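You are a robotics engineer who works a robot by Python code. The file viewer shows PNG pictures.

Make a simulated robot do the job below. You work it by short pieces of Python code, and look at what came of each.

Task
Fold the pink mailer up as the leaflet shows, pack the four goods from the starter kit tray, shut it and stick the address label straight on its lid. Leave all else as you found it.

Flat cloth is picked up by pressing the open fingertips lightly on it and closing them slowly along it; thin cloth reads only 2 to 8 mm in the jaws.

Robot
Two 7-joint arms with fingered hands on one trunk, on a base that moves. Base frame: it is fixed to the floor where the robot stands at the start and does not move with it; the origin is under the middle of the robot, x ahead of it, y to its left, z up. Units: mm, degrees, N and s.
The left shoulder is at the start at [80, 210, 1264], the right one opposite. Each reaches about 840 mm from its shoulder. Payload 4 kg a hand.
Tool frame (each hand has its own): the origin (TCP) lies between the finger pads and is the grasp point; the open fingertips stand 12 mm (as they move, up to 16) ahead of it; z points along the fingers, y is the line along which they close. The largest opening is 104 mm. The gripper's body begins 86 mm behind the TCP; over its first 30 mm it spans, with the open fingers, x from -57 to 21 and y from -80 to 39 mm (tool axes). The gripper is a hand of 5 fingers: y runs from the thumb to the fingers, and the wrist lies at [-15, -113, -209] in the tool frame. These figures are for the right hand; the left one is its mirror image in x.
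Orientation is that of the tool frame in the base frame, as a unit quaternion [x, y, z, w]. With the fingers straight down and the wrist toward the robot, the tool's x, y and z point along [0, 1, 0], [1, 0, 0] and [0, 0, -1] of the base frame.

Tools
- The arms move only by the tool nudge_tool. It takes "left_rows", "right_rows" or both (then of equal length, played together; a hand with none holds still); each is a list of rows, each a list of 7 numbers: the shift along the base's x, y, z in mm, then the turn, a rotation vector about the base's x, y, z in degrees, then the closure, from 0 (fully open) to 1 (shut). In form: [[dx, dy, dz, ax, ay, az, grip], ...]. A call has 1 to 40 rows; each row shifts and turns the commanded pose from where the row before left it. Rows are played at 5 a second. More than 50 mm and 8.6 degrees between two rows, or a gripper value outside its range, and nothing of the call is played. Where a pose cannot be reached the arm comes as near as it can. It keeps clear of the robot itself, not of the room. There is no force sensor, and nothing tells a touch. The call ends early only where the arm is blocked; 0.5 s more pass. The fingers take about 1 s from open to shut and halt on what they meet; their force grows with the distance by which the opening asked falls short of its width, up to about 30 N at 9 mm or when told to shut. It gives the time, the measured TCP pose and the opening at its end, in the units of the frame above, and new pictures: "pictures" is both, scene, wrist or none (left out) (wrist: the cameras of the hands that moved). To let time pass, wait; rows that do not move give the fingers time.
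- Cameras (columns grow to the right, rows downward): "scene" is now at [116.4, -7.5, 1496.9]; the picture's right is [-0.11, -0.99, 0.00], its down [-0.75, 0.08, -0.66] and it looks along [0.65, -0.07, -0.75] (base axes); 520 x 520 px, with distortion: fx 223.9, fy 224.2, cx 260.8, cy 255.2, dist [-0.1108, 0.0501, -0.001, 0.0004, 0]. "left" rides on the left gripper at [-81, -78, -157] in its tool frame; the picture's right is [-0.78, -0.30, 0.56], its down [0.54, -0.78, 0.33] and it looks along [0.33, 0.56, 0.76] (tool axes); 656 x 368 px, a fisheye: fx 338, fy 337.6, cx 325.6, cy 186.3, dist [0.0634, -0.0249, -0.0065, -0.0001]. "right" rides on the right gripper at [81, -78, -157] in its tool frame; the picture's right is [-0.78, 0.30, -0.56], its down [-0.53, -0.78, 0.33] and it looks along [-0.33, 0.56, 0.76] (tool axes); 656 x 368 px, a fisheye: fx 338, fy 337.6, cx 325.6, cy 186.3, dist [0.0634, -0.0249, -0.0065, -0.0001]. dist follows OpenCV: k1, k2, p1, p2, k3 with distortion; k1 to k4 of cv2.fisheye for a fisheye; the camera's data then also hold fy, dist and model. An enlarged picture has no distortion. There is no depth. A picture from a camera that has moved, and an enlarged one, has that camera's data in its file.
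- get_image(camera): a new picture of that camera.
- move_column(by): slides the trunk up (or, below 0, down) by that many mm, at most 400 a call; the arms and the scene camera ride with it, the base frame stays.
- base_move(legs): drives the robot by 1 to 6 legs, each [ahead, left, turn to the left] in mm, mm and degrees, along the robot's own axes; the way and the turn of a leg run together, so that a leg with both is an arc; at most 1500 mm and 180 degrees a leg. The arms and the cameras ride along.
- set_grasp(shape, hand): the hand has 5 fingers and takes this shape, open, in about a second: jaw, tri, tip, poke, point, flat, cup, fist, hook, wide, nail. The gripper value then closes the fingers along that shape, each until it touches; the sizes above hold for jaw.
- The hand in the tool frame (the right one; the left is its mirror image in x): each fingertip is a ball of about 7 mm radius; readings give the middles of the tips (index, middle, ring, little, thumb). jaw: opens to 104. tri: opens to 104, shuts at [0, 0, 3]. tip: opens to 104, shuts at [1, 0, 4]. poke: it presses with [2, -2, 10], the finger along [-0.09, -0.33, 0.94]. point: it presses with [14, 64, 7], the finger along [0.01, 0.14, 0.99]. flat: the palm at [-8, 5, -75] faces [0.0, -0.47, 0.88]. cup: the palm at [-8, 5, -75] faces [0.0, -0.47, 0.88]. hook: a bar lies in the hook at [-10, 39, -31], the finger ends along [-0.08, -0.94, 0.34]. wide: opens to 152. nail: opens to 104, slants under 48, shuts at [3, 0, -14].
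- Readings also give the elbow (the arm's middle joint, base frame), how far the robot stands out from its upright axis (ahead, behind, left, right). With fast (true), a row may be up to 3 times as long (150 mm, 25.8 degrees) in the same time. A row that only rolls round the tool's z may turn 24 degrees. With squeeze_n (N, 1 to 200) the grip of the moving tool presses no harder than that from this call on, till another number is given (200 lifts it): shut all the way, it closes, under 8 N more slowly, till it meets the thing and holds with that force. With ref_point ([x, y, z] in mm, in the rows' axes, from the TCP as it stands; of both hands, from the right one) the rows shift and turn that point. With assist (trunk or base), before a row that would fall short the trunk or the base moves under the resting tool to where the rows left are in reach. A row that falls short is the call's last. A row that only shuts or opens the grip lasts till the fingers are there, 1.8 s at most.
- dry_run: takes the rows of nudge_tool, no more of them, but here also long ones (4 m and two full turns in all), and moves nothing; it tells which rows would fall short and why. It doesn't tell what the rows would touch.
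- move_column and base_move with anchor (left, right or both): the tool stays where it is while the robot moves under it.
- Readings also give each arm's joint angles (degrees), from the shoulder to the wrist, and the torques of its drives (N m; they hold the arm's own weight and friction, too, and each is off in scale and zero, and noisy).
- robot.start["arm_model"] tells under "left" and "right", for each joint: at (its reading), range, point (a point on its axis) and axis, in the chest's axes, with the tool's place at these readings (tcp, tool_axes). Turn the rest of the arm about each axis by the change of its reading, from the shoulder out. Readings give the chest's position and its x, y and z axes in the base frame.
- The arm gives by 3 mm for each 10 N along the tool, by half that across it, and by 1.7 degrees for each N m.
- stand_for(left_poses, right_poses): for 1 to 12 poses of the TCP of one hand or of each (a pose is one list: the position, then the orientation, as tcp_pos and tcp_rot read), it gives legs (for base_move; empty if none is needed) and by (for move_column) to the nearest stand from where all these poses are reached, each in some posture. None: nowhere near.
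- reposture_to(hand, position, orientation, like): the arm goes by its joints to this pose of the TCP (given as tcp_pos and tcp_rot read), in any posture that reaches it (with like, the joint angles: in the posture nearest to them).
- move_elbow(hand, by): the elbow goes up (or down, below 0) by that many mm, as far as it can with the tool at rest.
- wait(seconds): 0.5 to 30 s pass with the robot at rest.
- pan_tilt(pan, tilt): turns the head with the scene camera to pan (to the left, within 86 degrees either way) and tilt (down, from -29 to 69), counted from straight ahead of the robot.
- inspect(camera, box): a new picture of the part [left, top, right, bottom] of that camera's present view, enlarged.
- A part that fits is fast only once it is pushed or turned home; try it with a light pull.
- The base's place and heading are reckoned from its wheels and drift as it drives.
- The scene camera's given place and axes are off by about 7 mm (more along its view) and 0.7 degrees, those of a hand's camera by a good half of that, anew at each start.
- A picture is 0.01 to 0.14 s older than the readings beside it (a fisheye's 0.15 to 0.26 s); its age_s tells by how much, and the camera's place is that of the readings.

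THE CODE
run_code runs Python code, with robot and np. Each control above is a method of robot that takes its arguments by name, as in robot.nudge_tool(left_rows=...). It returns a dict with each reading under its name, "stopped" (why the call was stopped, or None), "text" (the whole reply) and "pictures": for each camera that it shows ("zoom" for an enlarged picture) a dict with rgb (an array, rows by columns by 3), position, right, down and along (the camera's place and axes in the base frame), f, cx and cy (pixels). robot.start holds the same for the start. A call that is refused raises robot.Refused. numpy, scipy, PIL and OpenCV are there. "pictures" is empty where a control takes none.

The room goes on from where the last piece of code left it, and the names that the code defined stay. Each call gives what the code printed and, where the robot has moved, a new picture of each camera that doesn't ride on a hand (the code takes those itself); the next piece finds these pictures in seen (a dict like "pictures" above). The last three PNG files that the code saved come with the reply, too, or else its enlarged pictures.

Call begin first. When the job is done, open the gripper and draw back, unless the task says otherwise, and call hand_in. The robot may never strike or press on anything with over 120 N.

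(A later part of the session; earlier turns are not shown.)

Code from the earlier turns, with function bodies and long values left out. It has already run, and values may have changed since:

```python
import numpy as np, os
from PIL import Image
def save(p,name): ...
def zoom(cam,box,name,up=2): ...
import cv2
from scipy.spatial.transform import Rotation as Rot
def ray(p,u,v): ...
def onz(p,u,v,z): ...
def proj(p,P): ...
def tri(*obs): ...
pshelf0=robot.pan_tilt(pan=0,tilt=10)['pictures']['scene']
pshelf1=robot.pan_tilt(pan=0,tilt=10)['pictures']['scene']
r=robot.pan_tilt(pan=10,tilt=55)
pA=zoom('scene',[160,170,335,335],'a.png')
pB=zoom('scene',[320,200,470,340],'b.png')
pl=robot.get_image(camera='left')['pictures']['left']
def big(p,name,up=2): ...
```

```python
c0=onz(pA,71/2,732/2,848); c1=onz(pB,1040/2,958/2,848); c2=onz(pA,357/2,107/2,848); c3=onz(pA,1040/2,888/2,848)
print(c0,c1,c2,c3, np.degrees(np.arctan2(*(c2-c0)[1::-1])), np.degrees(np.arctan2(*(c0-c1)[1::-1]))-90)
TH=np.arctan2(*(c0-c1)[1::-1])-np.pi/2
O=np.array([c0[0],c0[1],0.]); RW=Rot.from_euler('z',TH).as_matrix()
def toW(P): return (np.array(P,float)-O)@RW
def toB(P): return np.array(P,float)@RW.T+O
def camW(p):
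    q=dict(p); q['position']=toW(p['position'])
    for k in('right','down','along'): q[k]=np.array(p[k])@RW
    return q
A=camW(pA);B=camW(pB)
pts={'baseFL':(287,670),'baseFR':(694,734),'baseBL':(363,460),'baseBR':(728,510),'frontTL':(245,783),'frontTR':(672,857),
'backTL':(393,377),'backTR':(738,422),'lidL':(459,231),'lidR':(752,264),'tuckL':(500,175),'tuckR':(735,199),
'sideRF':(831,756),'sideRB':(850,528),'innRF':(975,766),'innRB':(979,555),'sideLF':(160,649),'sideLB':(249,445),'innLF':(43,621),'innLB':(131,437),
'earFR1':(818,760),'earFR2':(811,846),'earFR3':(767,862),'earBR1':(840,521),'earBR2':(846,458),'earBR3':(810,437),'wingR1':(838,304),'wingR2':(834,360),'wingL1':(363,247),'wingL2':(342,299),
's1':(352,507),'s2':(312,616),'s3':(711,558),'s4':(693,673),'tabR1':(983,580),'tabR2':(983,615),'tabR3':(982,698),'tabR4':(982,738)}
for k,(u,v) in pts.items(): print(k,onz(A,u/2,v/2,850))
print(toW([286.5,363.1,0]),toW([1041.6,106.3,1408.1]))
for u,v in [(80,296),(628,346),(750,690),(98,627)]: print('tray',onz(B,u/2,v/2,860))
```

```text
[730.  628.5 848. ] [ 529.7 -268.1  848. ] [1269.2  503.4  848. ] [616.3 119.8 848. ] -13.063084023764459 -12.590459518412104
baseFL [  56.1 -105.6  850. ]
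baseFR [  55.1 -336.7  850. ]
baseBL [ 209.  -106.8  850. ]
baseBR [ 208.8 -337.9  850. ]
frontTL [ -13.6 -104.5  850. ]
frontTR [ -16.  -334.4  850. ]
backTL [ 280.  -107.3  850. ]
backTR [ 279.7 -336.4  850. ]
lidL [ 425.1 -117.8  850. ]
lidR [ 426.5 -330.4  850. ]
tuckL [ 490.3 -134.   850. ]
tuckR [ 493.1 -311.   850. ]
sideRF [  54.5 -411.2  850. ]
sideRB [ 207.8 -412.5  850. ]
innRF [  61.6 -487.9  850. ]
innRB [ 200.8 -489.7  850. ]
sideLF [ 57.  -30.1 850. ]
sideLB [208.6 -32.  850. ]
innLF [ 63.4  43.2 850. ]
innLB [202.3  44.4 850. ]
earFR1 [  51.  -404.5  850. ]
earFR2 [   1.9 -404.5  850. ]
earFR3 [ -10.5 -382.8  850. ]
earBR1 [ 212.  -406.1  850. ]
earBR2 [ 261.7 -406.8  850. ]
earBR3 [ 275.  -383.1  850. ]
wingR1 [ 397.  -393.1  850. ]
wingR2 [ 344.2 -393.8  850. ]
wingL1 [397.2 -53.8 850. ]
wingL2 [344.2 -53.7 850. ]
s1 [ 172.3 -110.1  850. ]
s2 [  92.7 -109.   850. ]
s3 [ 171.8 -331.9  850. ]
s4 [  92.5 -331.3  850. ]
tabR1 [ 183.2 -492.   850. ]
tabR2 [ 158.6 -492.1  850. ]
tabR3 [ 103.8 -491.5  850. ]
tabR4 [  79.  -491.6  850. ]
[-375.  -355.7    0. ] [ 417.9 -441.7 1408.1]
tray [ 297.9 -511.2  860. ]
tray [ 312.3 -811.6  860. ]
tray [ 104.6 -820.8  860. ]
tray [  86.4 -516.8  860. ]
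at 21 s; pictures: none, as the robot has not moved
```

```python
from scipy.spatial.transform import Slerp
D0=np.array([[0,1,0],[1,0,0],[0,0,-1.]]).T
def ori(yaw=0,pitch=0,roll=0):
    # pitch>0: fingers lean ahead (+u); roll>0: fingers lean to left (+v); both before yaw
    return Rot.from_euler('z',yaw,degrees=True).as_matrix()@Rot.from_euler('y',-pitch,degrees=True).as_matrix()@Rot.from_euler('x',roll,degrees=True).as_matrix()@D0
ST={}; CMD={}; HN={'L':'left','R':'right'}
def upd(r):
    if 'left_tcp_pos' in r: ST.update(r)
    return r
def meas(h):
    n=HN[h]; return toW(ST[n+'_tcp_pos']), RW.T@Rot.from_quat(ST[n+'_tcp_rot']).as_matrix()
def tips(h):
    p,R=meas(h); return p+np.array(ST[HN[h]+'_fingertips'])@R.T
def sync(hs='LR'):
    for h in hs:
        p,R=meas(h); CMD[h]=[p,R,CMD[h][2] if h in CMD else 0.]
def rep(hs='LR'):
    for h in hs:
        p,R=meas(h); e=p-CMD[h][0]; a=np.degrees(Rot.from_matrix(R@CMD[h][1].T).as_rotvec())
        print(h,'tcp',p,'err',e,a,'w',ST[HN[h]+'_width'],'idx',tips(h)[0],'th',tips(h)[4],'J',np.round(ST[HN[h]+'_joint angles']).astype(int).tolist(),'elb',toW(ST[HN[h]+'_elbow']).round())
def seg(a,b,n):
    s=Slerp([0,1],Rot.from_matrix([a[1],b[1]]))
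    return [[a[0]+(b[0]-a[0])*i/n, s(i/n).as_matrix(), a[2]+(b[2]-a[2])*i/n] for i in range(1,n+1)]
def fill(w,prev):
    w=list(w)+[None]*(3-len(w))
    return [np.array(w[0],float) if w[0] is not None else prev[0], w[1] if w[1] is not None else prev[1], w[2] if w[2] is not None else prev[2]]
def plan(L=None,R=None,step=25,ang=6):
    W={h:(w if isinstance(w,list) else [w]) for h,w in (('L',L),('R',R)) if w is not None}
    N=max(len(w) for w in W.values()); cur={h:CMD[h] for h in W}; out={h:[] for h in W}
    for i in range(N):
        tg={h:(fill(W[h][i],cur[h]) if i<len(W[h]) and W[h][i] is not None else cur[h]) for h in W}; n=1
        for h in W:
            n=max(n,int(np.ceil(np.linalg.norm(tg[h][0]-cur[h][0])/step-1e-6)),int(np.ceil(np.degrees(Rot.from_matrix(tg[h][1]@cur[h][1].T).magnitude())/ang-1e-6)))
        for h in W: out[h]+=seg(cur[h],tg[h],n); cur[h]=tg[h]
    return out
def torows(prev,P):
    rows=[]
    for q in P:
        rows.append(list(RW@(q[0]-prev[0]))+list(RW@np.degrees(Rot.from_matrix(q[1]@prev[1].T).as_rotvec()))+[float(np.clip(q[2],0,1))]); prev=q
    return [[float(x) for x in r] for r in rows]
def dry(L=None,R=None):
    P=plan(L,R,step=60,ang=15); kw={HN[h]+'_rows':torows(CMD[h],P[h]) for h in P}
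    t=robot.dry_run(**kw)['text']; print('DRY:',' | '.join(l for l in t.split('\n') if 'fingertips' not in l)); return 'every row is in reach' in t
def go(L=None,R=None,step=25,ang=6,q=False,**kw):
    P=plan(L,R,step,ang); n=len(next(iter(P.values())))
    for i in range(0,n,40):
        a={HN[h]+'_rows':torows(CMD[h],P[h][i:i+40]) for h in P}
        r=upd(robot.nudge_tool(**a,**kw))
        for h in P: CMD[h]=P[h][i:i+40][-1]
        if r['stopped']:
            print('STOPPED',r['stopped']); rep(''.join(P)); sync(''.join(P)); raise RuntimeError('stopped')
    if not q: rep(''.join(P))
    return r
def pic(c):
    if c in HN: robot.wait(seconds=0.5)
    return camW(robot.get_image(camera=HN.get(c,c))['pictures'][HN.get(c,c)])
upd(robot.wait(seconds=0.5)); sync(); rep()
CAL=[]
go(L=([60,-60,1050],ori(0)),R=([60,-400,1050],ori(0)))
CAL+= [('L',pic('L')),('R',pic('R'))]
big(CAL[0][1],'a.png');big(CAL[1][1],'b.png')
```

```text
L tcp [  15.6  -93.1 1087.7] err [0. 0. 0.] [0. 0. 0.] w 103.5 idx [  73.7  -99.3 1084.3] th [ -43.6  -93.1 1086.1] J [75, 59, -62, 132, 56, -101, 35] elb [-241.  107. 1107.]
R tcp [  15.6 -648.3 1085.3] err [0. 0. 0.] [0. 0. 0.] w 103.6 idx [  73.7 -642.7 1081.8] th [ -43.6 -647.2 1083.5] J [78, 55, -59, 130, 55, -102, 26] elb [-265. -801. 1083.]
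L tcp [  60.3  -58.4 1049.2] err [ 0.3  1.6 -0.8] [-0.2  0.1 -0.3] w 103.5 idx [ 118.4  -64.7 1045.8] th [   1.1  -58.3 1047.6] J [78, 54, -68, 122, 49, -91, 24] elb [-256.   92. 1086.]
R tcp [  61.6 -402.7 1050.8] err [ 1.6 -2.7  0.8] [-0.1  0.2 -0.1] w 103.6 idx [ 119.7 -396.8 1047.3] th [   2.4 -402.1 1049. ] J [23, 66, -75, 117, 35, -106, 73] elb [ -54. -692. 1136.]
at 26 s; pictures: scene, a.png, b.png
```

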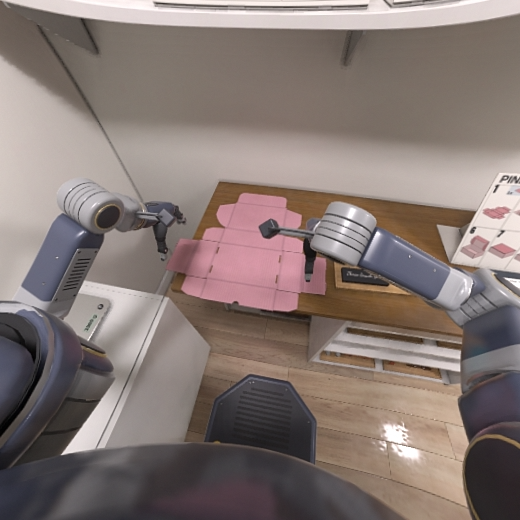

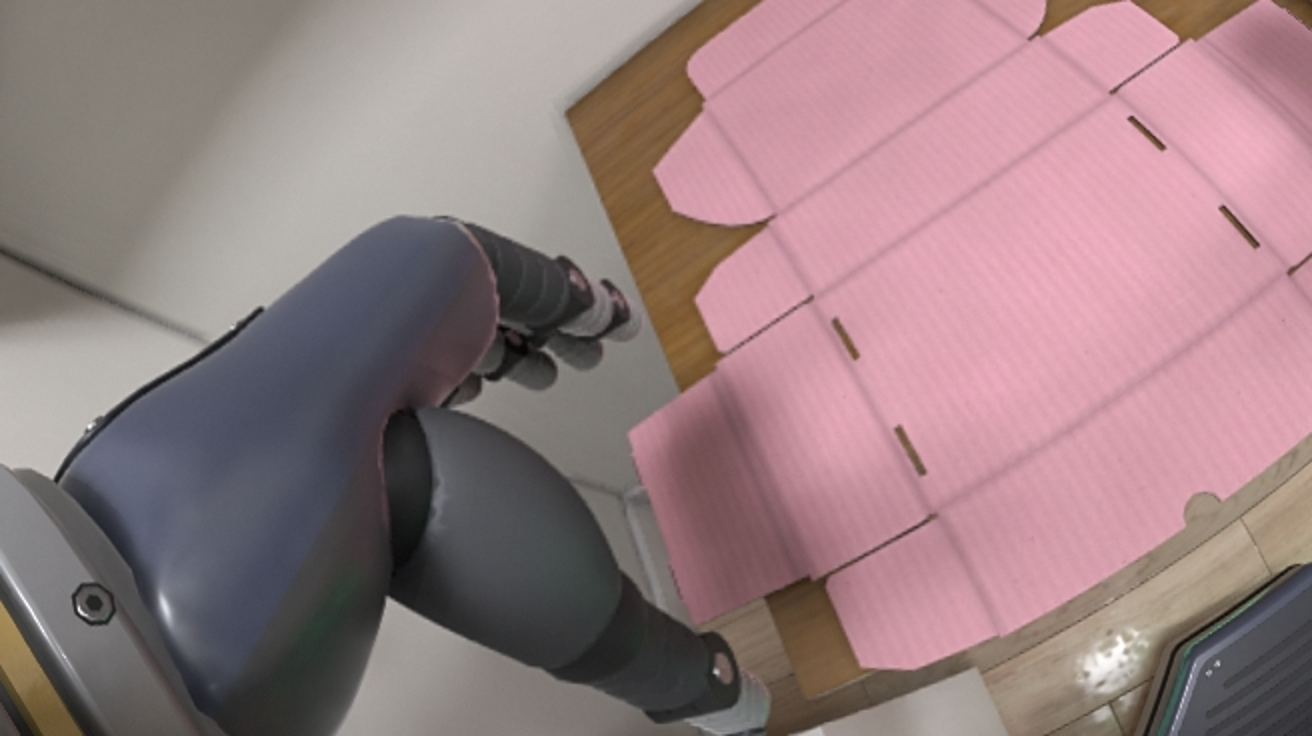

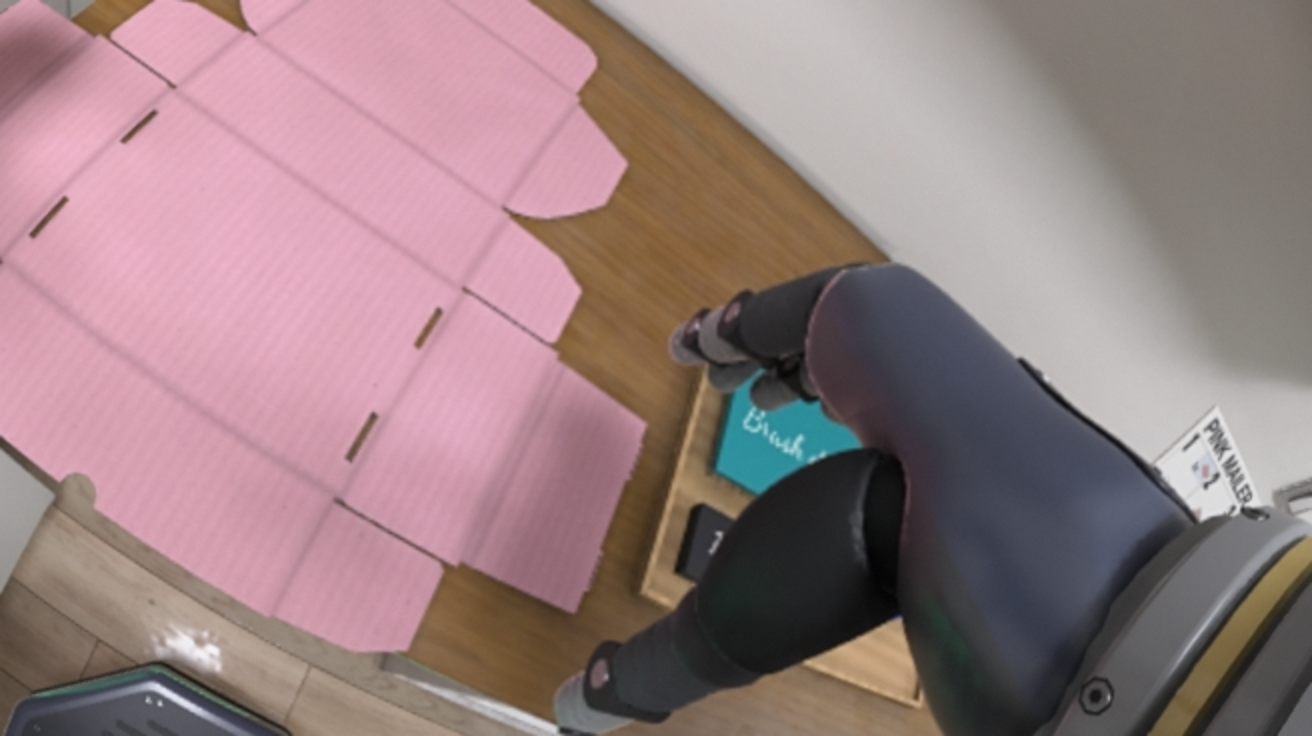

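```python
SL=np.array([[172.3,-110.1,850],[92.7,-109,850],[171.8,-331.9,850],[92.5,-331.3,850]])
from scipy import ndimage as ndi
def slots(p):
    im=p['rgb'].astype(float); out=[]
    for P in SL:
        u,v=proj(p,P)[0]; e=proj(p,[P+[14,0,0],P+[-14,0,0]]); rad=int(np.linalg.norm(e[0]-e[1])*0.5+12)
        u=int(u);v=int(v)
        if u-rad<0 or v-rad<0 or u+rad>=im.shape[1] or v+rad>=im.shape[0]: out.append(None); continue
        b=im[v-rad:v+rad+1,u-rad:u+rad+1,2]; bg=np.median(b); d=(bg-b)/bg
        lab,n=ndi.label(d>0.3); best=None
        for i in range(1,n+1):
            m=lab==i
            if m[0].any() or m[-1].any() or m[:,0].any() or m[:,-1].any(): continue
            if best is None or m.sum()>best.sum(): best=m
        if best is None or best.sum()<8: out.append(None); continue
        m=ndi.binary_dilation(best,iterations=1); w=np.clip(d,0,0.55)*m; cy,cx=ndi.center_of_mass(w)
        out.append((u-rad+cx,v-rad+cy))
    return out
for l,r_ in [(([110,-70,960],ori(0)),([110,-390,960],ori(0))),(([120,-60,1000],ori(-40)),([120,-400,1000],ori(40))),(([160,-50,1100],ori(-20,-10,10)),([160,-410,1100],ori(20,-10,-10))),(([120,-90,980],ori(25,10)),([120,-360,980],ori(-25,10))),(([40,-50,950],ori(-10,25)),([40,-400,950],ori(10,25)))]:
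    go(L=l,R=r_)
    CAL+= [('L',pic('L')),('R',pic('R'))]
for c,p in CAL: print(c,[None if s is None else (np.array(s)-proj(p,P)[0]).round(1).tolist() for s,P in zip(slots(p),SL)])
big(CAL[-2][1],'a.png');big(CAL[-1][1],'b.png')
```

```text
L tcp [108.6 -68.7 959.4] err [-1.4  1.3 -0.6] [-0.2  0.1 -0.3] w 103.8 idx [166.7 -75.  956. ] th [ 49.4 -68.6 957.8] J [75, 45, -80, 110, 35, -76, 21] elb [-255.   66. 1052.]
R tcp [ 110.7 -390.   962.3] err [ 0.7 -0.   2.3] [-0.1  0.2 -0.1] w 103.6 idx [ 168.8 -384.1  958.8] th [  51.5 -389.3  960.5] J [25, 58, -85, 103, 24, -89, 70] elb [ -73. -690. 1106.]
L tcp [ 120.   -57.9 1000. ] err [0.  2.1 0. ] [ 0.1  0.1 -0.2] w 103.8 idx [160.6 -99.9 996.6] th [ 74.7 -19.8 998.4] J [72, 59, -72, 95, 76, -75, -27] elb [-231.  105. 1106.]
R tcp [ 120.3 -400.1 1001.5] err [ 0.3 -0.1  1.5] [0.3 0.1 0.1] w 103.6 idx [ 160.9 -358.1  998.3] th [  74.6 -437.7  999.4] J [38, 67, -83, 102, 56, -66, 22] elb [ -89. -750. 1146.]
L tcp [ 159.3  -47.8 1098.4] err [-0.7  2.2 -1.6] [-0.   0.1 -0.1] w 103.8 idx [ 210.5  -72.1 1084.1] th [ 104.3  -27.6 1107.1] J [58, 79, -66, 92, 67, -88, 4] elb [-148.  112. 1202.]
R tcp [ 161.6 -407.9 1099.6] err [ 1.6  2.1 -0.4] [ 0.2  0.3 -0.2] w 103.6 idx [ 212.9 -383.7 1085.1] th [ 106.4 -427.7 1108. ] J [20, 86, -74, 88, 61, -92, 38] elb [ -23. -686. 1240.]
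L tcp [120.  -88.2 978.8] err [ 0.   1.8 -1.2] [-0.  -0.3  0.1] w 103.8 idx [174.8 -69.  985.9] th [  67.7 -113.   966.6] J [66, 51, -91, 116, 10, -86, 66] elb [-215.   74. 1072.]
R tcp [ 122.5 -360.1  981.8] err [ 2.5 -0.1  1.8] [-0.3 -0.2 -0.3] w 103.6 idx [ 177.3 -379.3  988.9] th [  70.3 -334.9  969.3] J [5, 69, -91, 93, 24, -107, 106] elb [ -14. -611. 1157.]
L tcp [ 40.4 -48.4 949.9] err [ 0.4  1.6 -0.1] [0.1 0.  0.3] w 103.8 idx [ 92.7 -63.4 971.4] th [-11.8 -39.7 923.4] J [107, 76, -130, 120, -19, -15, 81] elb [-391.  136. 1205.]
R tcp [  39.9 -399.2  950. ] err [-0.1  0.8  0. ] [-0.2 -0.2 -0.2] w 103.6 idx [  92.  -384.   971.7] th [ -12.2 -407.7  923. ] J [28, 72, -130, 122, -10, -87, 112] elb [ -46. -713. 1187.]
L [[-3.4, -5.5], [-2.7, -6.4], [-2.9, -5.7], [-2.0, -6.3]]
R [[7.1, -2.6], None, [3.4, -4.7], [4.5, -6.4]]
L [[-4.9, -7.1], [-4.1, -8.5], [-3.8, -7.2], None]
R [[10.2, -3.7], None, [3.7, -7.1], [5.5, -11.1]]
L [[-7.2, 1.4], [-7.7, 0.7], [-5.5, -0.0], [-5.2, -0.4]]
R [[9.5, 1.7], None, [8.8, -2.4], None]
L [[-5.1, -3.0], [-4.8, -3.8], [-4.3, -3.7], [-3.6, -4.1]]
R [[9.4, -2.9], None, [7.5, -5.7], [9.3, -7.2]]
L [None, None, None, None]
R [None, None, [-3.2, -6.3], [-3.9, -9.5]]
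L [[-2.8, -2.2], [-2.0, -3.3], [-2.0, -2.4], [-1.6, -3.1]]
R [[5.2, 2.9], [8.0, 3.1], [0.9, -0.1], [2.5, -1.6]]
at 40 s; pictures: scene, a.png, b.png
```

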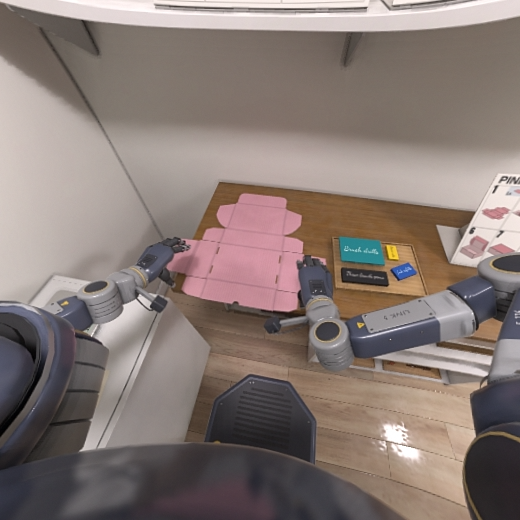

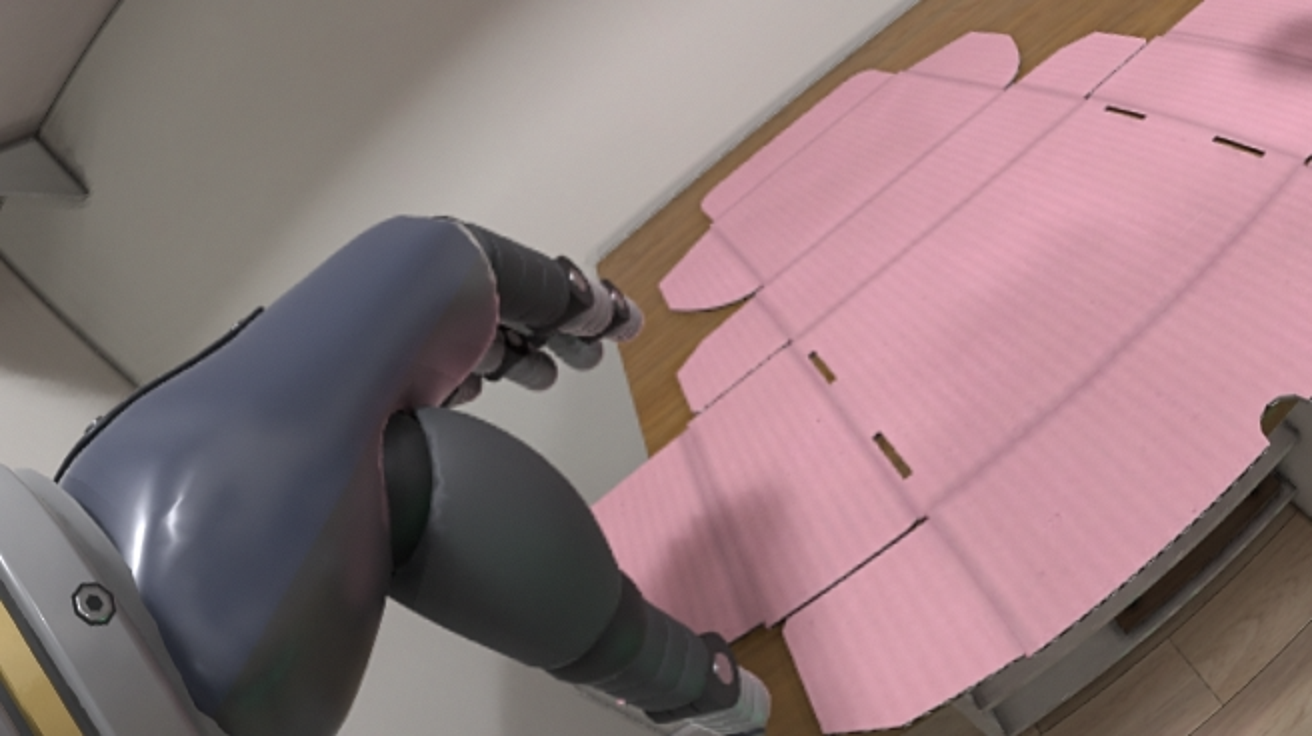

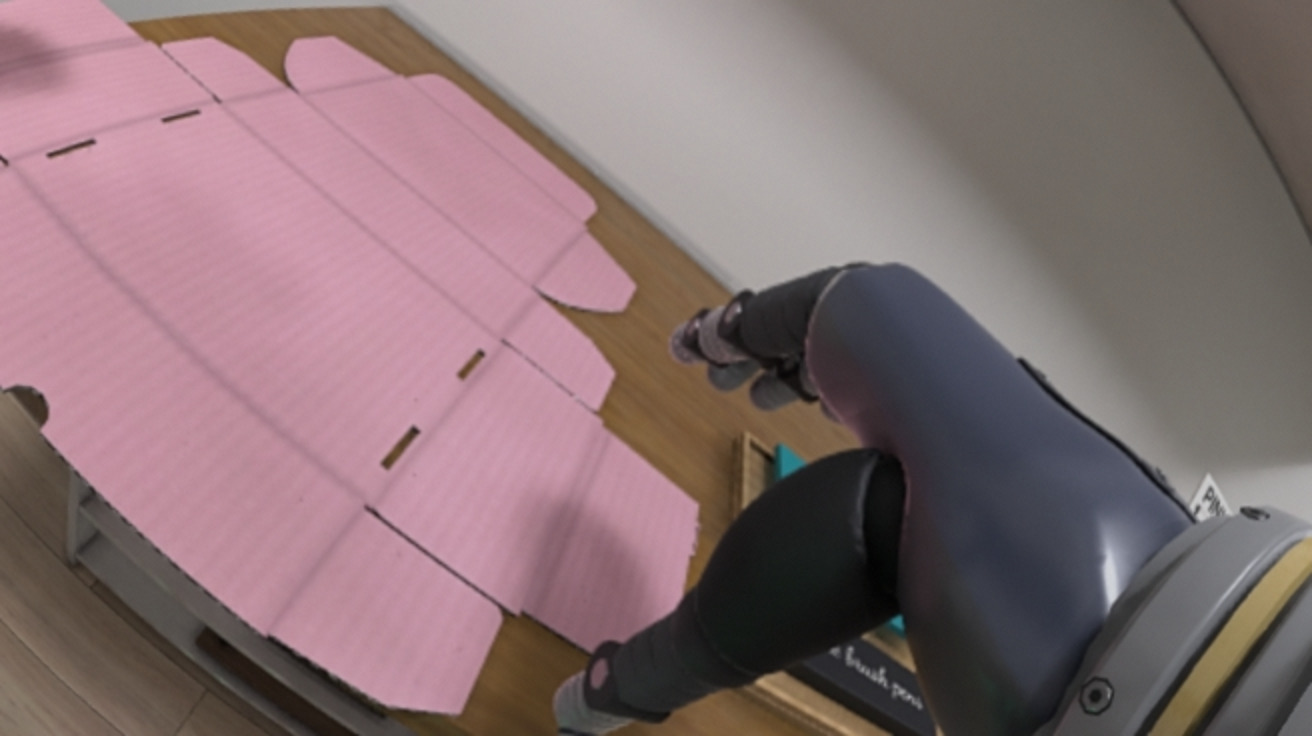

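```python
from scipy.optimize import least_squares
CAL+=[('scene',A)]
for pan,tilt,box in [(25,60,None),(0,45,None),(10,55,None)]:
    p=camW(robot.pan_tilt(pan=pan,tilt=tilt)['pictures']['scene']); u,v=proj(p,[132,-221,850])[0]
    CAL.append(('scene',camW(robot.inspect(camera='scene',box=[int(u-55),int(v-55),int(u+55),int(v+55)])['pictures']['zoom'])))
def corr(p,x):
    M=np.stack([p['right'],p['down'],p['along']],1); q=dict(p)
    q['position']=p['position']+M@x[:3]; M2=M@Rot.from_rotvec(np.radians(x[3:6])).as_matrix()
    q['right'],q['down'],q['along']=M2.T; return q
def bundle():
    def res(x):
        X=x[18:].reshape(4,3); r=[]
        for c,p,s in OBS:
            i=['L','R','scene'].index(c); q=corr(p,x[6*i:6*i+6]); pr=proj(q,X)
            for k in range(4):
                if s[k] is not None: r+=list((pr[k]-s[k])/(0.7 if i<2 else 1.5))
        r+=list(x[0:3]/4)+list(x[3:6]/.5)+list(x[6:9]/4)+list(x[9:12]/.5)+list(x[12:15]/7)+list(x[15:18]/.7)+list((X[:,2]-X[:,2].mean())/0.2)
        return np.array(r)
    s=least_squares(res,np.r_[np.zeros(18),SL.ravel()],loss='soft_l1'); return s
OBS=[(c,p,slots(p)) for c,p in CAL]
s=bundle(); x=s.x; print(x[:18].reshape(3,6).round(2).tolist(),x[18:].reshape(4,3))
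CC={'L':x[0:6],'R':x[6:12],'scene':x[12:18]}; SL=x[18:].reshape(4,3)
OBS=[(c,p,slots(corr(p,CC[c]))) for c,p in CAL]
s=bundle(); x=s.x; print(x[:18].reshape(3,6).round(2).tolist(),x[18:].reshape(4,3))
CC={'L':x[0:6],'R':x[6:12],'scene':x[12:18]}; SL=x[18:].reshape(4,3)
for c,p,s_ in OBS: print(c,[None if a is None else (np.array(a)-proj(corr(p,CC[c]),P)[0]).round(1).tolist() for a,P in zip(s_,SL)])
```

```text
[[0.88, 2.99, 12.17, 0.08, -0.03, -0.09], [-1.51, -2.92, 0.03, -0.01, -0.32, -0.12], [1.89, -3.79, 9.15, 0.17, -0.24, -0.07]] [[ 184.1 -105.2  843.4]
 [ 104.3 -105.   843.4]
 [ 183.2 -327.9  843.4]
 [ 103.8 -327.8  843.4]]
[[0.72, 3.34, 12.1, 0.07, -0.03, -0.08], [-1.62, -2.74, -0.18, 0.0, -0.36, -0.11], [1.61, -3.77, 9.04, 0.16, -0.25, -0.07]] [[ 183.9 -104.8  843.2]
 [ 104.2 -104.7  843.2]
 [ 183.  -327.7  843.3]
 [ 103.6 -327.5  843.2]]
L [[0.4, 0.0], [0.5, 0.1], [0.3, -0.1], [0.6, 0.2]]
R [[0.4, 0.3], [0.3, 0.5], [0.0, 0.1], [0.1, 0.2]]
L [[0.2, 0.5], [0.2, 0.4], [0.5, 0.3], None]
R [[1.4, -0.4], None, [0.4, -0.5], [0.7, -1.1]]
L [[-0.1, 0.1], [-0.7, -0.1], [-0.7, 0.0], [-0.6, 0.1]]
R [[0.1, -0.4], [0.1, -0.4], [0.2, -0.3], [0.1, -0.2]]
L [[-0.1, 0.5], [-0.6, 0.4], [-0.1, 0.3], [0.1, 0.6]]
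R [None, [-0.1, -0.4], [-0.4, -0.3], [0.2, -0.7]]
L [[-0.2, 0.1], [0.0, -0.3], None, None]
R [None, None, [-0.3, 0.7], [-0.1, 0.3]]
L [[-0.2, -1.6], [0.3, -1.6], [-0.3, -1.9], [0.1, -2.1]]
R [[-0.7, 0.4], [-0.5, 0.5], [-0.6, 0.7], [-0.7, 1.0]]
scene [[-0.1, 0.0], [-0.5, 0.1], [0.2, -0.1], [-0.1, 0.0]]
scene [[-0.4, 0.1], [-0.8, 0.2], [0.8, -0.3], [0.1, 0.4]]
scene [[0.4, -0.3], [-0.3, -0.5], [0.5, -0.4], [-0.0, -0.0]]
scene [[0.0, 0.3], [-0.4, 0.3], [0.5, -0.2], [0.0, 0.4]]
at 44 s; pictures: scene, 065_zoom.png, 067_zoom.png, 069_zoom.png
```

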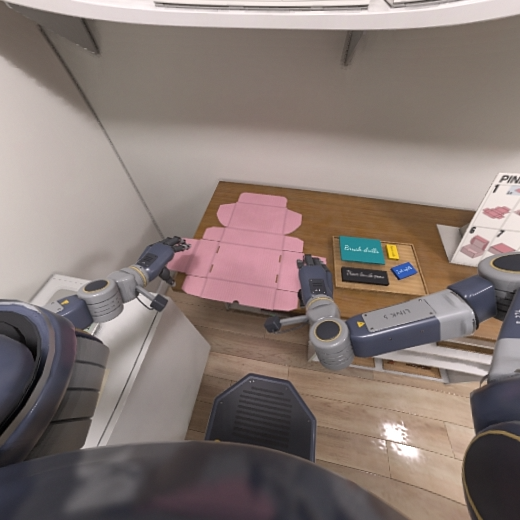

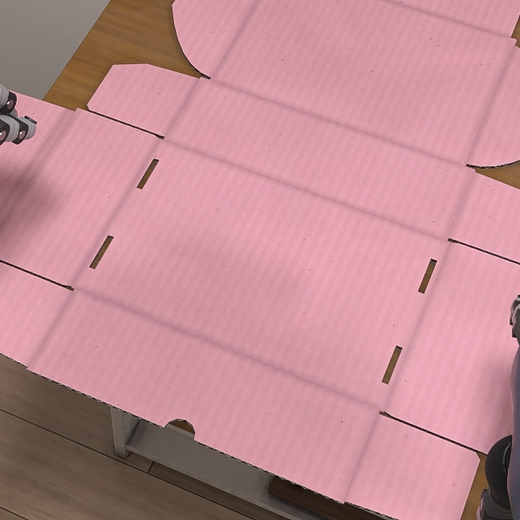

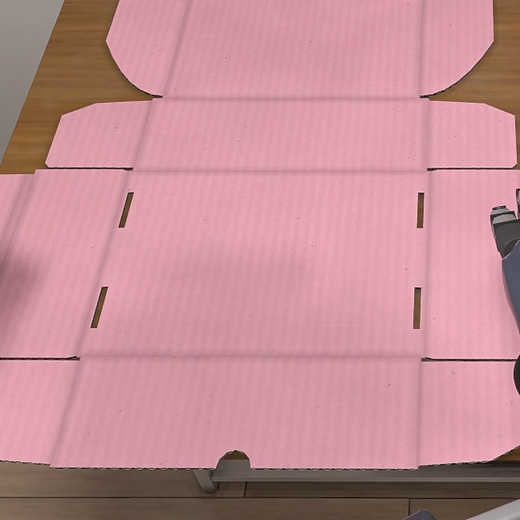

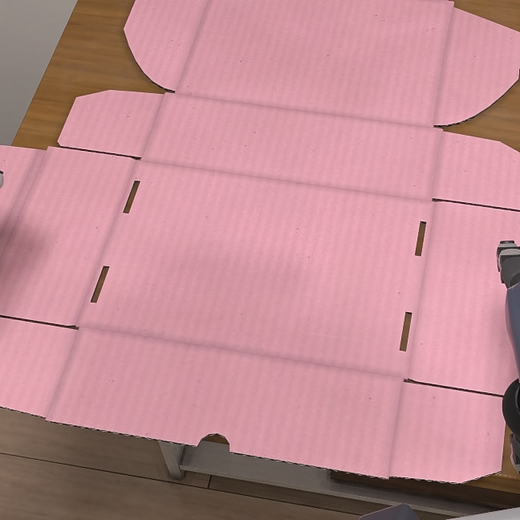

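```python
def pic(c,name=None,up=2):
    if c in HN: upd(robot.wait(seconds=0.5))
    p=corr(camW(robot.get_image(camera=HN.get(c,c))['pictures'][HN.get(c,c)]),CC[c])
    if name: big(p,name,up)
    return p
def zm(c,box,name=None,up=2):
    p=corr(camW(robot.inspect(camera=HN.get(c,c),box=[int(b) for b in box])['pictures']['zoom']),CC[c])
    if name: big(p,name,up)
    return p
def look(P,rad,name=None,c='scene',up=2):
    p=pic(c); u,v=proj(p,P)[0]; d=np.linalg.norm(np.array(P)-p['position']); r=max(rad*p['f']/d,20)
    H,Wd=p['rgb'].shape[:2]
    return zm(c,[max(0,u-r),max(0,v-r),min(Wd,u+r),min(H,v+r)],name,up)
A2=corr(A,CC['scene']);B2=corr(B,CC['scene'])
for k,(u,v) in pts.items(): print(k,onz(A2,u/2,v/2,843.5)[:2],end='; ')
print('\ntable',onz(A2,71/2,732/2,841),onz(A2,357/2,107/2,841),onz(A2,520,444,841))
for u,v in [(80,296),(628,346),(750,690),(98,627)]: print('tray',onz(B2,u/2,v/2,853))
go(L=([80,-20,1050],ori(0)),R=([100,-400,1020],ori(60,10)))
ims=[]
for sh in ['jaw','tri','tip','nail','poke','point','flat','hook']:
    upd(robot.set_grasp(shape=sh,hand='right')); a=ST['right_fingertips']
    p=look([80,-420,1070],130); ims.append(p['rgb'])
    print(sh,'open',ST['right_width'],a)
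    for g in (0.6,1):
        go(R=(None,None,g),q=True); upd(robot.wait(seconds=0.5)); print('   ',g,ST['right_width'],ST['right_fingertips'])
    go(R=(None,None,0),q=True)
Image.fromarray(np.vstack([np.hstack(ims[:4]),np.hstack(ims[4:])])).save('a.png')
```

```text
baseFL [  66.5 -101.6]; baseFR [  66.  -333.7]; baseBL [ 220.4 -102.1]; baseBR [ 220.4 -334.4]; frontTL [  -3.6 -100.8]; frontTR [  -5.5 -331.6]; backTL [ 291.8 -102.3]; backTR [ 291.7 -332.6]; lidL [ 438.  -112.2]; lidR [ 439.5 -326.1]; tuckL [ 503.7 -128.3]; tuckR [ 506.5 -306.4]; sideRF [  65.5 -408.4]; sideRB [ 219.4 -409.2]; innRF [  72.8 -485.2]; innRB [ 212.6 -486.6]; sideLF [ 67.3 -25.7]; sideLB [219.9 -26.9]; innLF [73.6 48.2]; innLB [213.4  50.1]; earFR1 [  62.  -401.7]; earFR2 [  12.7 -401.8]; earFR3 [   0.2 -380.2]; earBR1 [ 223.7 -402.8]; earBR2 [ 273.7 -403.3]; earBR3 [ 287.  -379.5]; wingR1 [ 409.8 -389.1]; wingR2 [ 356.6 -390. ]; wingL1 [409.9 -47.9]; wingL2 [356.5 -48. ]; s1 [ 183.4 -105.6]; s2 [ 103.4 -104.8]; s3 [ 183.2 -328.5]; s4 [ 103.6 -328.2]; tabR1 [ 194.8 -489. ]; tabR2 [ 170.2 -489.1]; tabR3 [ 115.2 -488.8]; tabR4 [  90.3 -488.9]; 
table [ 10.1   4.6 841. ] [568.2   2.7 841. ] [  11.2 -518.9  841. ]
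tray [ 310.5 -508.1  853. ]
tray [ 325.2 -808.9  853. ]
tray [ 116.7 -818.4  853. ]
tray [  97.9 -514.3  853. ]
L tcp [ 59.8 -35.2 993.5] err [-20.2 -15.2 -56.5] [ -1.2 -14.   -5.6] w 103.8 idx [ 116.1  -46.6 1004.5] th [  3.1 -29.9 977.5] J [88, 103, -125, 122, 8, -22, 92] elb [-298.  145. 1343.]
R tcp [  74.2 -399.4  988.7] err [-25.8   0.6 -31.3] [  3.9  -5.7 -22.2] w 103.6 idx [ 115.1 -359.7 1002. ] th [  29.7 -433.7  969.8] J [58, 47, -96, 120, 28, -56, 23] elb [-190. -761. 1063.]
jaw open 103.6 [[6.0, 58.1, 3.3], [-10.7, 58.3, 4.1], [-27.4, 59.0, -0.8], [-43.1, 56.8, -19.3], [0.6, -59.2, 2.0]]
    0.6 41.5 [[6.1, 27.6, 4.0], [-10.5, 28.0, 4.2], [-26.8, 28.0, -0.8], [-41.8, 31.3, -11.6], [-0.7, -28.2, 3.3]]
    1 0.0 [[8.0, 3.7, 4.8], [-9.2, 1.5, 3.0], [-27.0, 4.3, 0.2], [-42.3, 5.4, -11.9], [0.3, 0.9, 0.1]]
tri open 97.5 [[9.2, 57.5, 3.0], [-8.6, 59.2, 4.5], [-25.8, -6.6, -50.7], [-37.1, -9.8, -56.8], [0.4, -58.8, 2.6]]
    0.6 40.8 [[8.8, 28.4, 4.0], [-9.4, 27.9, 4.0], [-25.0, -8.0, -54.4], [-35.5, -8.0, -61.8], [-0.1, -27.3, 2.9]]
    1 0.0 [[9.3, 1.7, 3.9], [-8.6, 0.7, 2.0], [-25.2, -6.3, -60.7], [-35.9, -7.7, -67.3], [0.0, 0.0, 0.7]]
tip open 94.8 [[1.2, 55.3, 3.4], [-9.1, -3.1, -46.4], [-25.1, -6.6, -56.3], [-36.6, -8.3, -62.1], [0.6, -60.2, 0.6]]
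    0.6 40.9 [[-0.2, 27.1, 4.2], [-8.4, -4.1, -47.6], [-25.1, -6.6, -56.3], [-36.6, -8.3, -62.1], [0.3, -29.2, 2.8]]
    1 0.5 [[4.8, -14.6, -3.6], [-8.9, -3.1, -53.8], [-25.4, -6.9, -58.9], [-36.0, -8.3, -65.6], [-5.7, 8.4, -3.9]]
nail open 103.6 [[0.9, 58.2, 2.0], [-7.9, -4.7, -47.0], [-25.2, -7.4, -54.7], [-36.8, -7.8, -61.8], [0.3, -59.2, 2.7]]
    0.6 41.2 [[1.4, 26.7, -13.8], [-9.0, -4.2, -47.3], [-25.2, -7.4, -54.7], [-35.5, -8.0, -61.7], [0.6, -28.4, -14.6]]
    1 0.1 [[5.4, 2.5, -13.3], [-8.9, -4.5, -50.1], [-25.5, -7.4, -57.1], [-35.8, -8.2, -64.0], [1.7, -7.0, -15.5]]
poke open 0.1 [[1.8, 6.3, 5.8], [-8.2, -3.3, -41.5], [-25.0, -6.7, -49.8], [-38.7, -8.3, -56.9], [12.3, 0.4, -38.3]]
    0.6 0.1 [[1.7, -1.4, 3.6], [-8.6, -4.0, -46.8], [-24.7, -6.9, -55.4], [-37.2, -8.4, -61.0], [6.1, -3.9, -40.4]]
    1 0.1 [[1.7, -1.4, 3.6], [-8.6, -4.0, -46.8], [-24.7, -6.9, -55.4], [-37.2, -8.4, -61.0], [6.1, -3.9, -40.4]]
point open 0.1 [[14.6, 67.1, -1.5], [-10.2, -7.3, -53.1], [-25.4, -10.6, -58.3], [-37.1, -10.5, -59.5], [17.5, 32.6, -26.9]]
    0.6 96.2 [[14.3, 62.4, 0.3], [-9.5, -6.8, -58.1], [-24.6, -10.3, -62.0], [-36.9, -10.4, -67.3], [18.4, 31.4, -27.0]]
    1 96.2 [[14.3, 62.4, 0.3], [-9.5, -6.8, -58.1], [-24.6, -10.3, -62.0], [-36.9, -10.4, -67.3], [18.4, 31.4, -27.0]]
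flat open 96.2 [[12.0, 93.5, -22.3], [-10.2, 101.6, -16.7], [-32.1, 91.8, -17.9], [-57.7, 66.8, -27.3], [43.1, 57.0, -48.6]]
    0.6 0.1 [[12.1, 96.0, -23.7], [-10.9, 106.1, -18.9], [-33.4, 98.1, -24.7], [-55.0, 76.5, -37.2], [40.7, 56.8, -47.2]]
    1 0.1 [[12.1, 96.0, -23.7], [-10.9, 106.1, -18.9], [-33.4, 98.1, -24.7], [-55.0, 76.5, -37.2], [40.7, 56.8, -47.2]]
hook open 40.2 [[8.9, 34.4, -15.9], [-10.1, 39.0, -9.3], [-28.6, 33.3, -13.6], [-46.9, 24.6, -28.5], [49.0, 49.9, -43.3]]
    0.6 16.4 [[7.8, 9.3, -36.8], [-10.4, 10.3, -33.0], [-27.4, 6.0, -38.2], [-44.6, 2.8, -48.9], [49.4, 48.2, -42.4]]
    1 0.3 [[6.7, 1.5, -59.1], [-9.3, 3.9, -56.4], [-27.5, -0.1, -60.1], [-43.7, -1.7, -63.0], [38.9, 53.7, -44.1]]
at 136 s; pictures: scene
```

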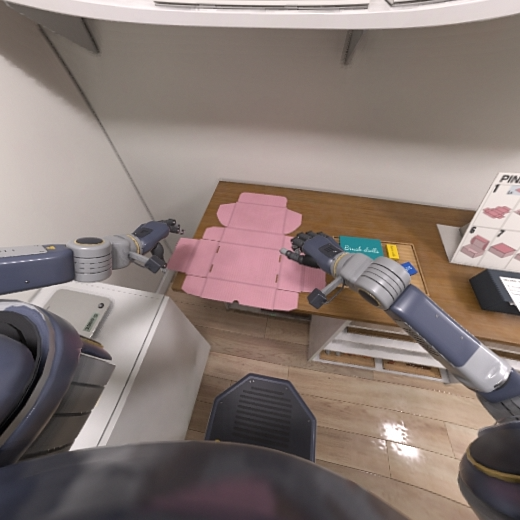

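```python
import time
sync(); rep()
dry(L=([80,-20,1050],ori(0)))
r=go(L=([80,-20,1050],ori(0))); print(r['stopped']); print(r['text']); print(r.keys())
```

```text
L tcp [ 59.9 -35.5 993.3] err [0. 0. 0.] [0. 0. 0.] w 103.8 idx [ 116.2  -46.9 1004.3] th [  3.1 -30.2 977.3] J [88, 103, -125, 122, 8, -22, 92] elb [-298.  145. 1343.]
R tcp [  74.5 -399.6  988.9] err [0. 0. 0.] [0. 0. 0.] w 39.5 idx [  90.7 -376.4 1013.4] th [  70.6 -338.5 1041.7] J [58, 47, -96, 120, 28, -56, 23] elb [-190. -760. 1061.]
DRY: every row is in reach
L tcp [  78.3  -20.  1051.1] err [-1.7  0.   1.1] [0.1 0.1 0.1] w 103.8 idx [ 136.4  -25.8 1047.7] th [  19.1  -20.3 1049.5] J [86, 96, -95, 115, 71, -52, 38] elb [-289.  156. 1299.]
None
t: 138.2
left_tcp_pos: [802.0, 591.9, 1051.1]
left_tcp_rot: [0.78, 0.626, 0.0, -0.001]
left_width: 103.8
left_shape: jaw
left_fingertips: [[-5.9, 58.1, 3.3], [11.1, 58.5, 3.6], [27.5, 59.2, -0.1], [42.9, 57.1, -18.8], [-0.2, -59.2, 1.7]]
left_joint angles: [86.1, 95.6, -95.3, 115.1, 70.8, -51.6, 38.1]
left_joint torques: [0.55, 10.45, 7.23, -1.67, -0.23, 0.94, -0.07]
left_elbow: [481.8, 843.6, 1298.6]
right_tcp_pos: [717.8, 222.7, 987.9]
right_tcp_rot: [0.529, 0.836, 0.115, 0.09]
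right_width: 39.9
right_shape: hook
right_fingertips: [[7.8, 33.0, -15.9], [-9.6, 37.1, -9.7], [-29.0, 31.0, -15.5], [-47.0, 21.3, -29.3], [49.2, 48.4, -42.1]]
right_joint angles: [58.0, 46.7, -96.4, 119.2, 27.7, -55.3, 23.1]
right_joint torques: [-1.04, 5.56, 3.44, 4.35, -0.02, 1.14, -0.13]
right_elbow: [371.7, -71.0, 1065.6]
left joints allow a turn about the tool's z of: [190.0, -140.0]
trunk travel left (down, up): [-640.0, 200.0]
robot x, y, heading: [286.6, 363.2, -12.9]
stands out: [524.0, 270.0, 576.0, 480.0]
chest position: [292.5, 366.4, 1268.3]
chest axes: [[0.9746, -0.2239, -0.0021], [0.2239, 0.9746, -0.0005], [0.0021, 0.0001, 1.0]]
head pan, tilt: [10.1, 55.1]
dict_keys(['stopped', 'text', 't', 'left_tcp_pos', 'left_tcp_rot', 'left_width', 'left_shape', 'left_fingertips', 'left_joint angles', 'left_joint torques', 'left_elbow', 'right_tcp_pos', 'right_tcp_rot', 'right_width', 'right_shape', 'right_fingertips', 'right_joint angles', 'right_joint torques', 'right_elbow', "left joints allow a turn about the tool's z of", 'trunk travel left (down, up)', 'robot x, y, heading', 'stands out', 'chest position', 'chest axes', 'head pan, tilt', 'pictures'])
at 138 s; pictures: scene
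```

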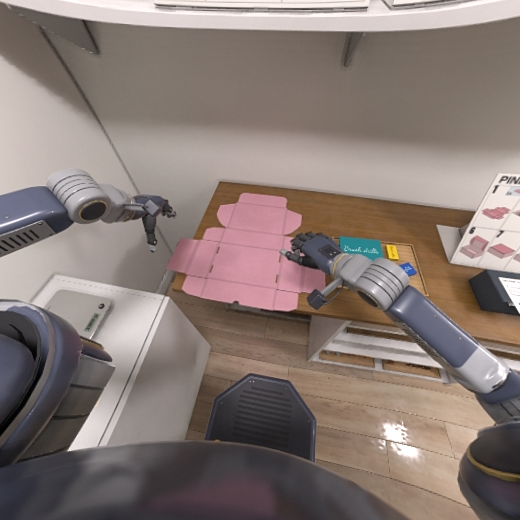

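View /workdir/runs/start0/a.png

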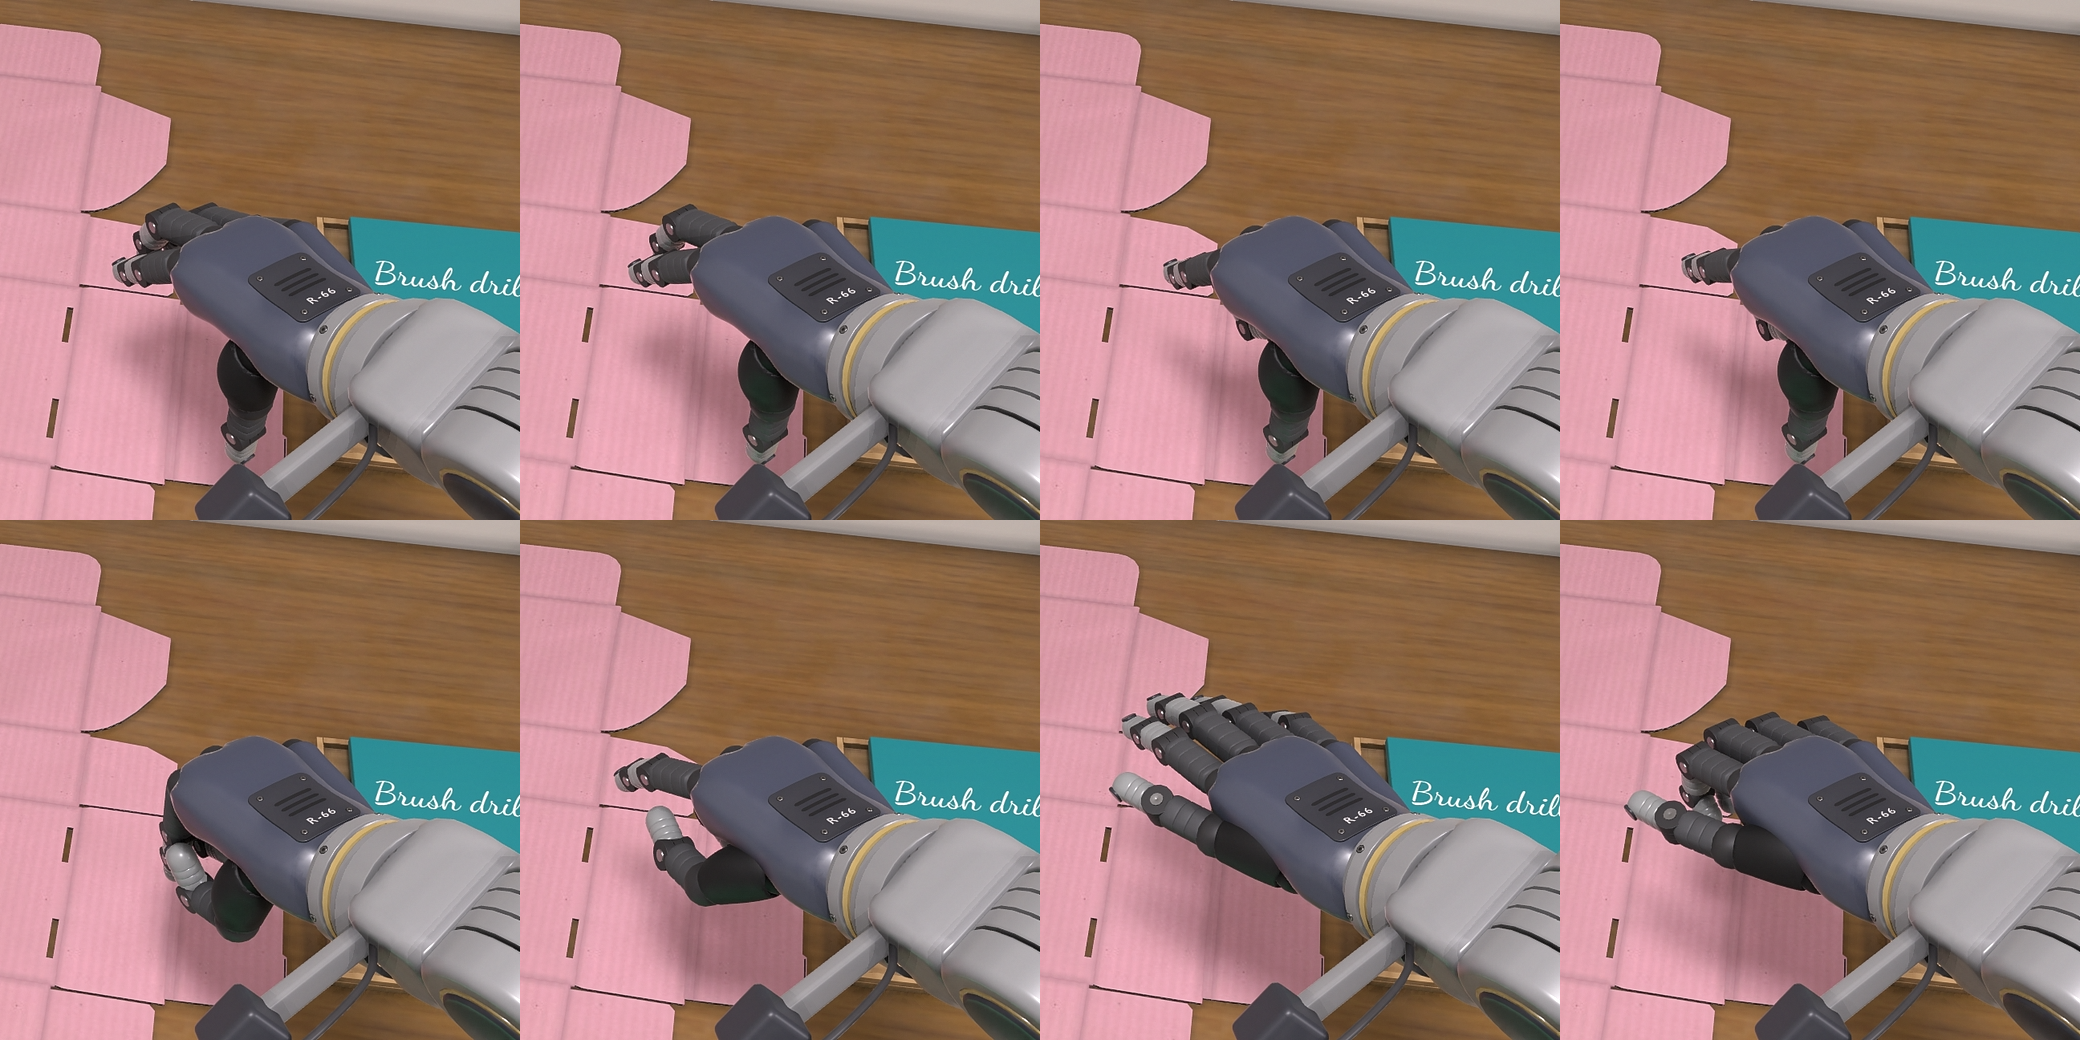

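```python
upd(robot.set_grasp(shape='jaw',hand='right'))
_go=go
def go(L=None,R=None,step=25,ang=6,q=False,tol=12,**kw):
    P=plan(L,R,step,ang); n=len(next(iter(P.values())))
    for i in range(0,n,40):
        a={HN[h]+'_rows':torows(CMD[h],P[h][i:i+40]) for h in P}
        r=upd(robot.nudge_tool(**a,**kw))
        for h in P: CMD[h]=P[h][i:i+40][-1]
        head=r['text'].split('\nt: ')[0] if not r['text'].startswith('t: ') else ''
        extra=[l for l in r['text'].split('\n') if not any(l.startswith(k) for k in ('t:','left_','right_','trunk travel','robot x','stands out','chest ','head pan','left joints allow','right joints allow'))]
        bad=any(np.linalg.norm(meas(h)[0]-CMD[h][0])>tol or np.degrees(Rot.from_matrix(meas(h)[1]@CMD[h][1].T).magnitude())>5 for h in P)
        if extra: print('NOTE',extra)
        if r['stopped'] or bad or any('short' in l for l in extra):
            print('STOPPED',r['stopped']); rep(''.join(P)); sync(''.join(P)); raise RuntimeError('stopped/short')
    if not q: rep(''.join(P))
    return r
def ortho(p,u0,u1,v0,v1,z,s=2.,name=None,grid=20):
    from PIL import ImageDraw
    us=np.arange(u1,u0,-1/s); vs=np.arange(v1,v0,-1/s); V,U=np.meshgrid(vs,us)
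    px=proj(p,np.stack([U.ravel(),V.ravel(),np.full(U.size,z)],1)).reshape(*U.shape,2).astype(np.float32)
    im=Image.fromarray(cv2.remap(p['rgb'],px[...,0],px[...,1],cv2.INTER_CUBIC)); raw=np.array(im); d=ImageDraw.Draw(im)
    if grid:
        for u in np.arange(np.ceil(u0/grid)*grid,u1,grid):
            d.text((2,(u1-u)*s-5),'%d'%u,fill=(255,255,0))
            for v in np.arange(np.ceil(v0/grid)*grid,v1,grid): d.ellipse([(v1-v)*s-1,(u1-u)*s-1,(v1-v)*s+1,(u1-u)*s+1],fill=(0,0,255))
        for v in np.arange(np.ceil(v0/grid)*grid,v1,grid): d.text(((v1-v)*s-10,2),'%d'%v,fill=(255,255,0))
    if name: im.save(name)
    return raw
raw=ortho(A2,-20,520,-500,60,843.5,2,'a.png')
g=raw[...,1].astype(float)
from scipy.signal import find_peaks
def vprof(u0,u1):
    pr=g[int((520-u1)*2):int((520-u0)*2)].mean(0); k,_=find_peaks(-pr,prominence=5); return (60-k/2+218).tolist()
def uprof(v0,v1):
    pr=g[:,int((60-v1)*2):int((60-v0)*2)].mean(1); k,_=find_peaks(-pr,prominence=5); return (520-k/2-143.2).tolist()
print('mid',vprof(125,160)); print('front',vprof(20,55)); print('back',vprof(230,270)); print('lid',vprof(360,400)); print('u',uprof(-280,-240))
```

```text
mid [271.0, 199.5, 192.0, 120.0, 96.5, 74.5, 35.5, 20.5, 13.0, 5.0, -3.0, -10.5, -18.5, -25.5, -33.0, -56.0, -63.5, -71.5, -79.0, -94.5, -101.0, -116.0, -131.0, -139.0, -154.0, -161.5, -169.0, -176.5, -189.5, -196.5, -212.0, -220.0, -227.0, -243.0, -250.5, -258.0, -264.5, -268.5]
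front [264.5, 231.0, 189.5, 177.5, 117.0, 100.0, 39.0, -45.0, -53.0, -60.5, -75.5, -83.5, -112.5, -173.0, -184.5]
back [220.5, 188.5, 170.0, 162.5, 147.5, 139.5, 124.5, 116.0, 104.5, 96.5, 89.0, 81.5, 50.5, 43.0, 34.5, 28.0, 20.0, 12.5, 5.0, -2.5, -10.0, -17.5, -26.0, -33.0, -40.5, -48.5, -56.5, -64.0, -102.5, -113.0, -124.0, -131.0, -139.0, -162.5, -170.0, -177.5, -186.5]
lid [219.5, 172.5, 166.0, 158.5, 150.5, 143.5, 128.0, 106.5, 82.0, 59.0, 36.0, 20.5, 13.0, -10.0, -33.0, -40.5, -55.5, -63.0, -78.5, -86.0, -106.5, -123.5, -138.5, -154.0, -172.0]
u [372.8, 365.8, 358.3, 295.8, 148.8, 75.80000000000001, 7.300000000000011, -75.19999999999999, -149.2]
at 139 s; pictures: scene, a.png
```

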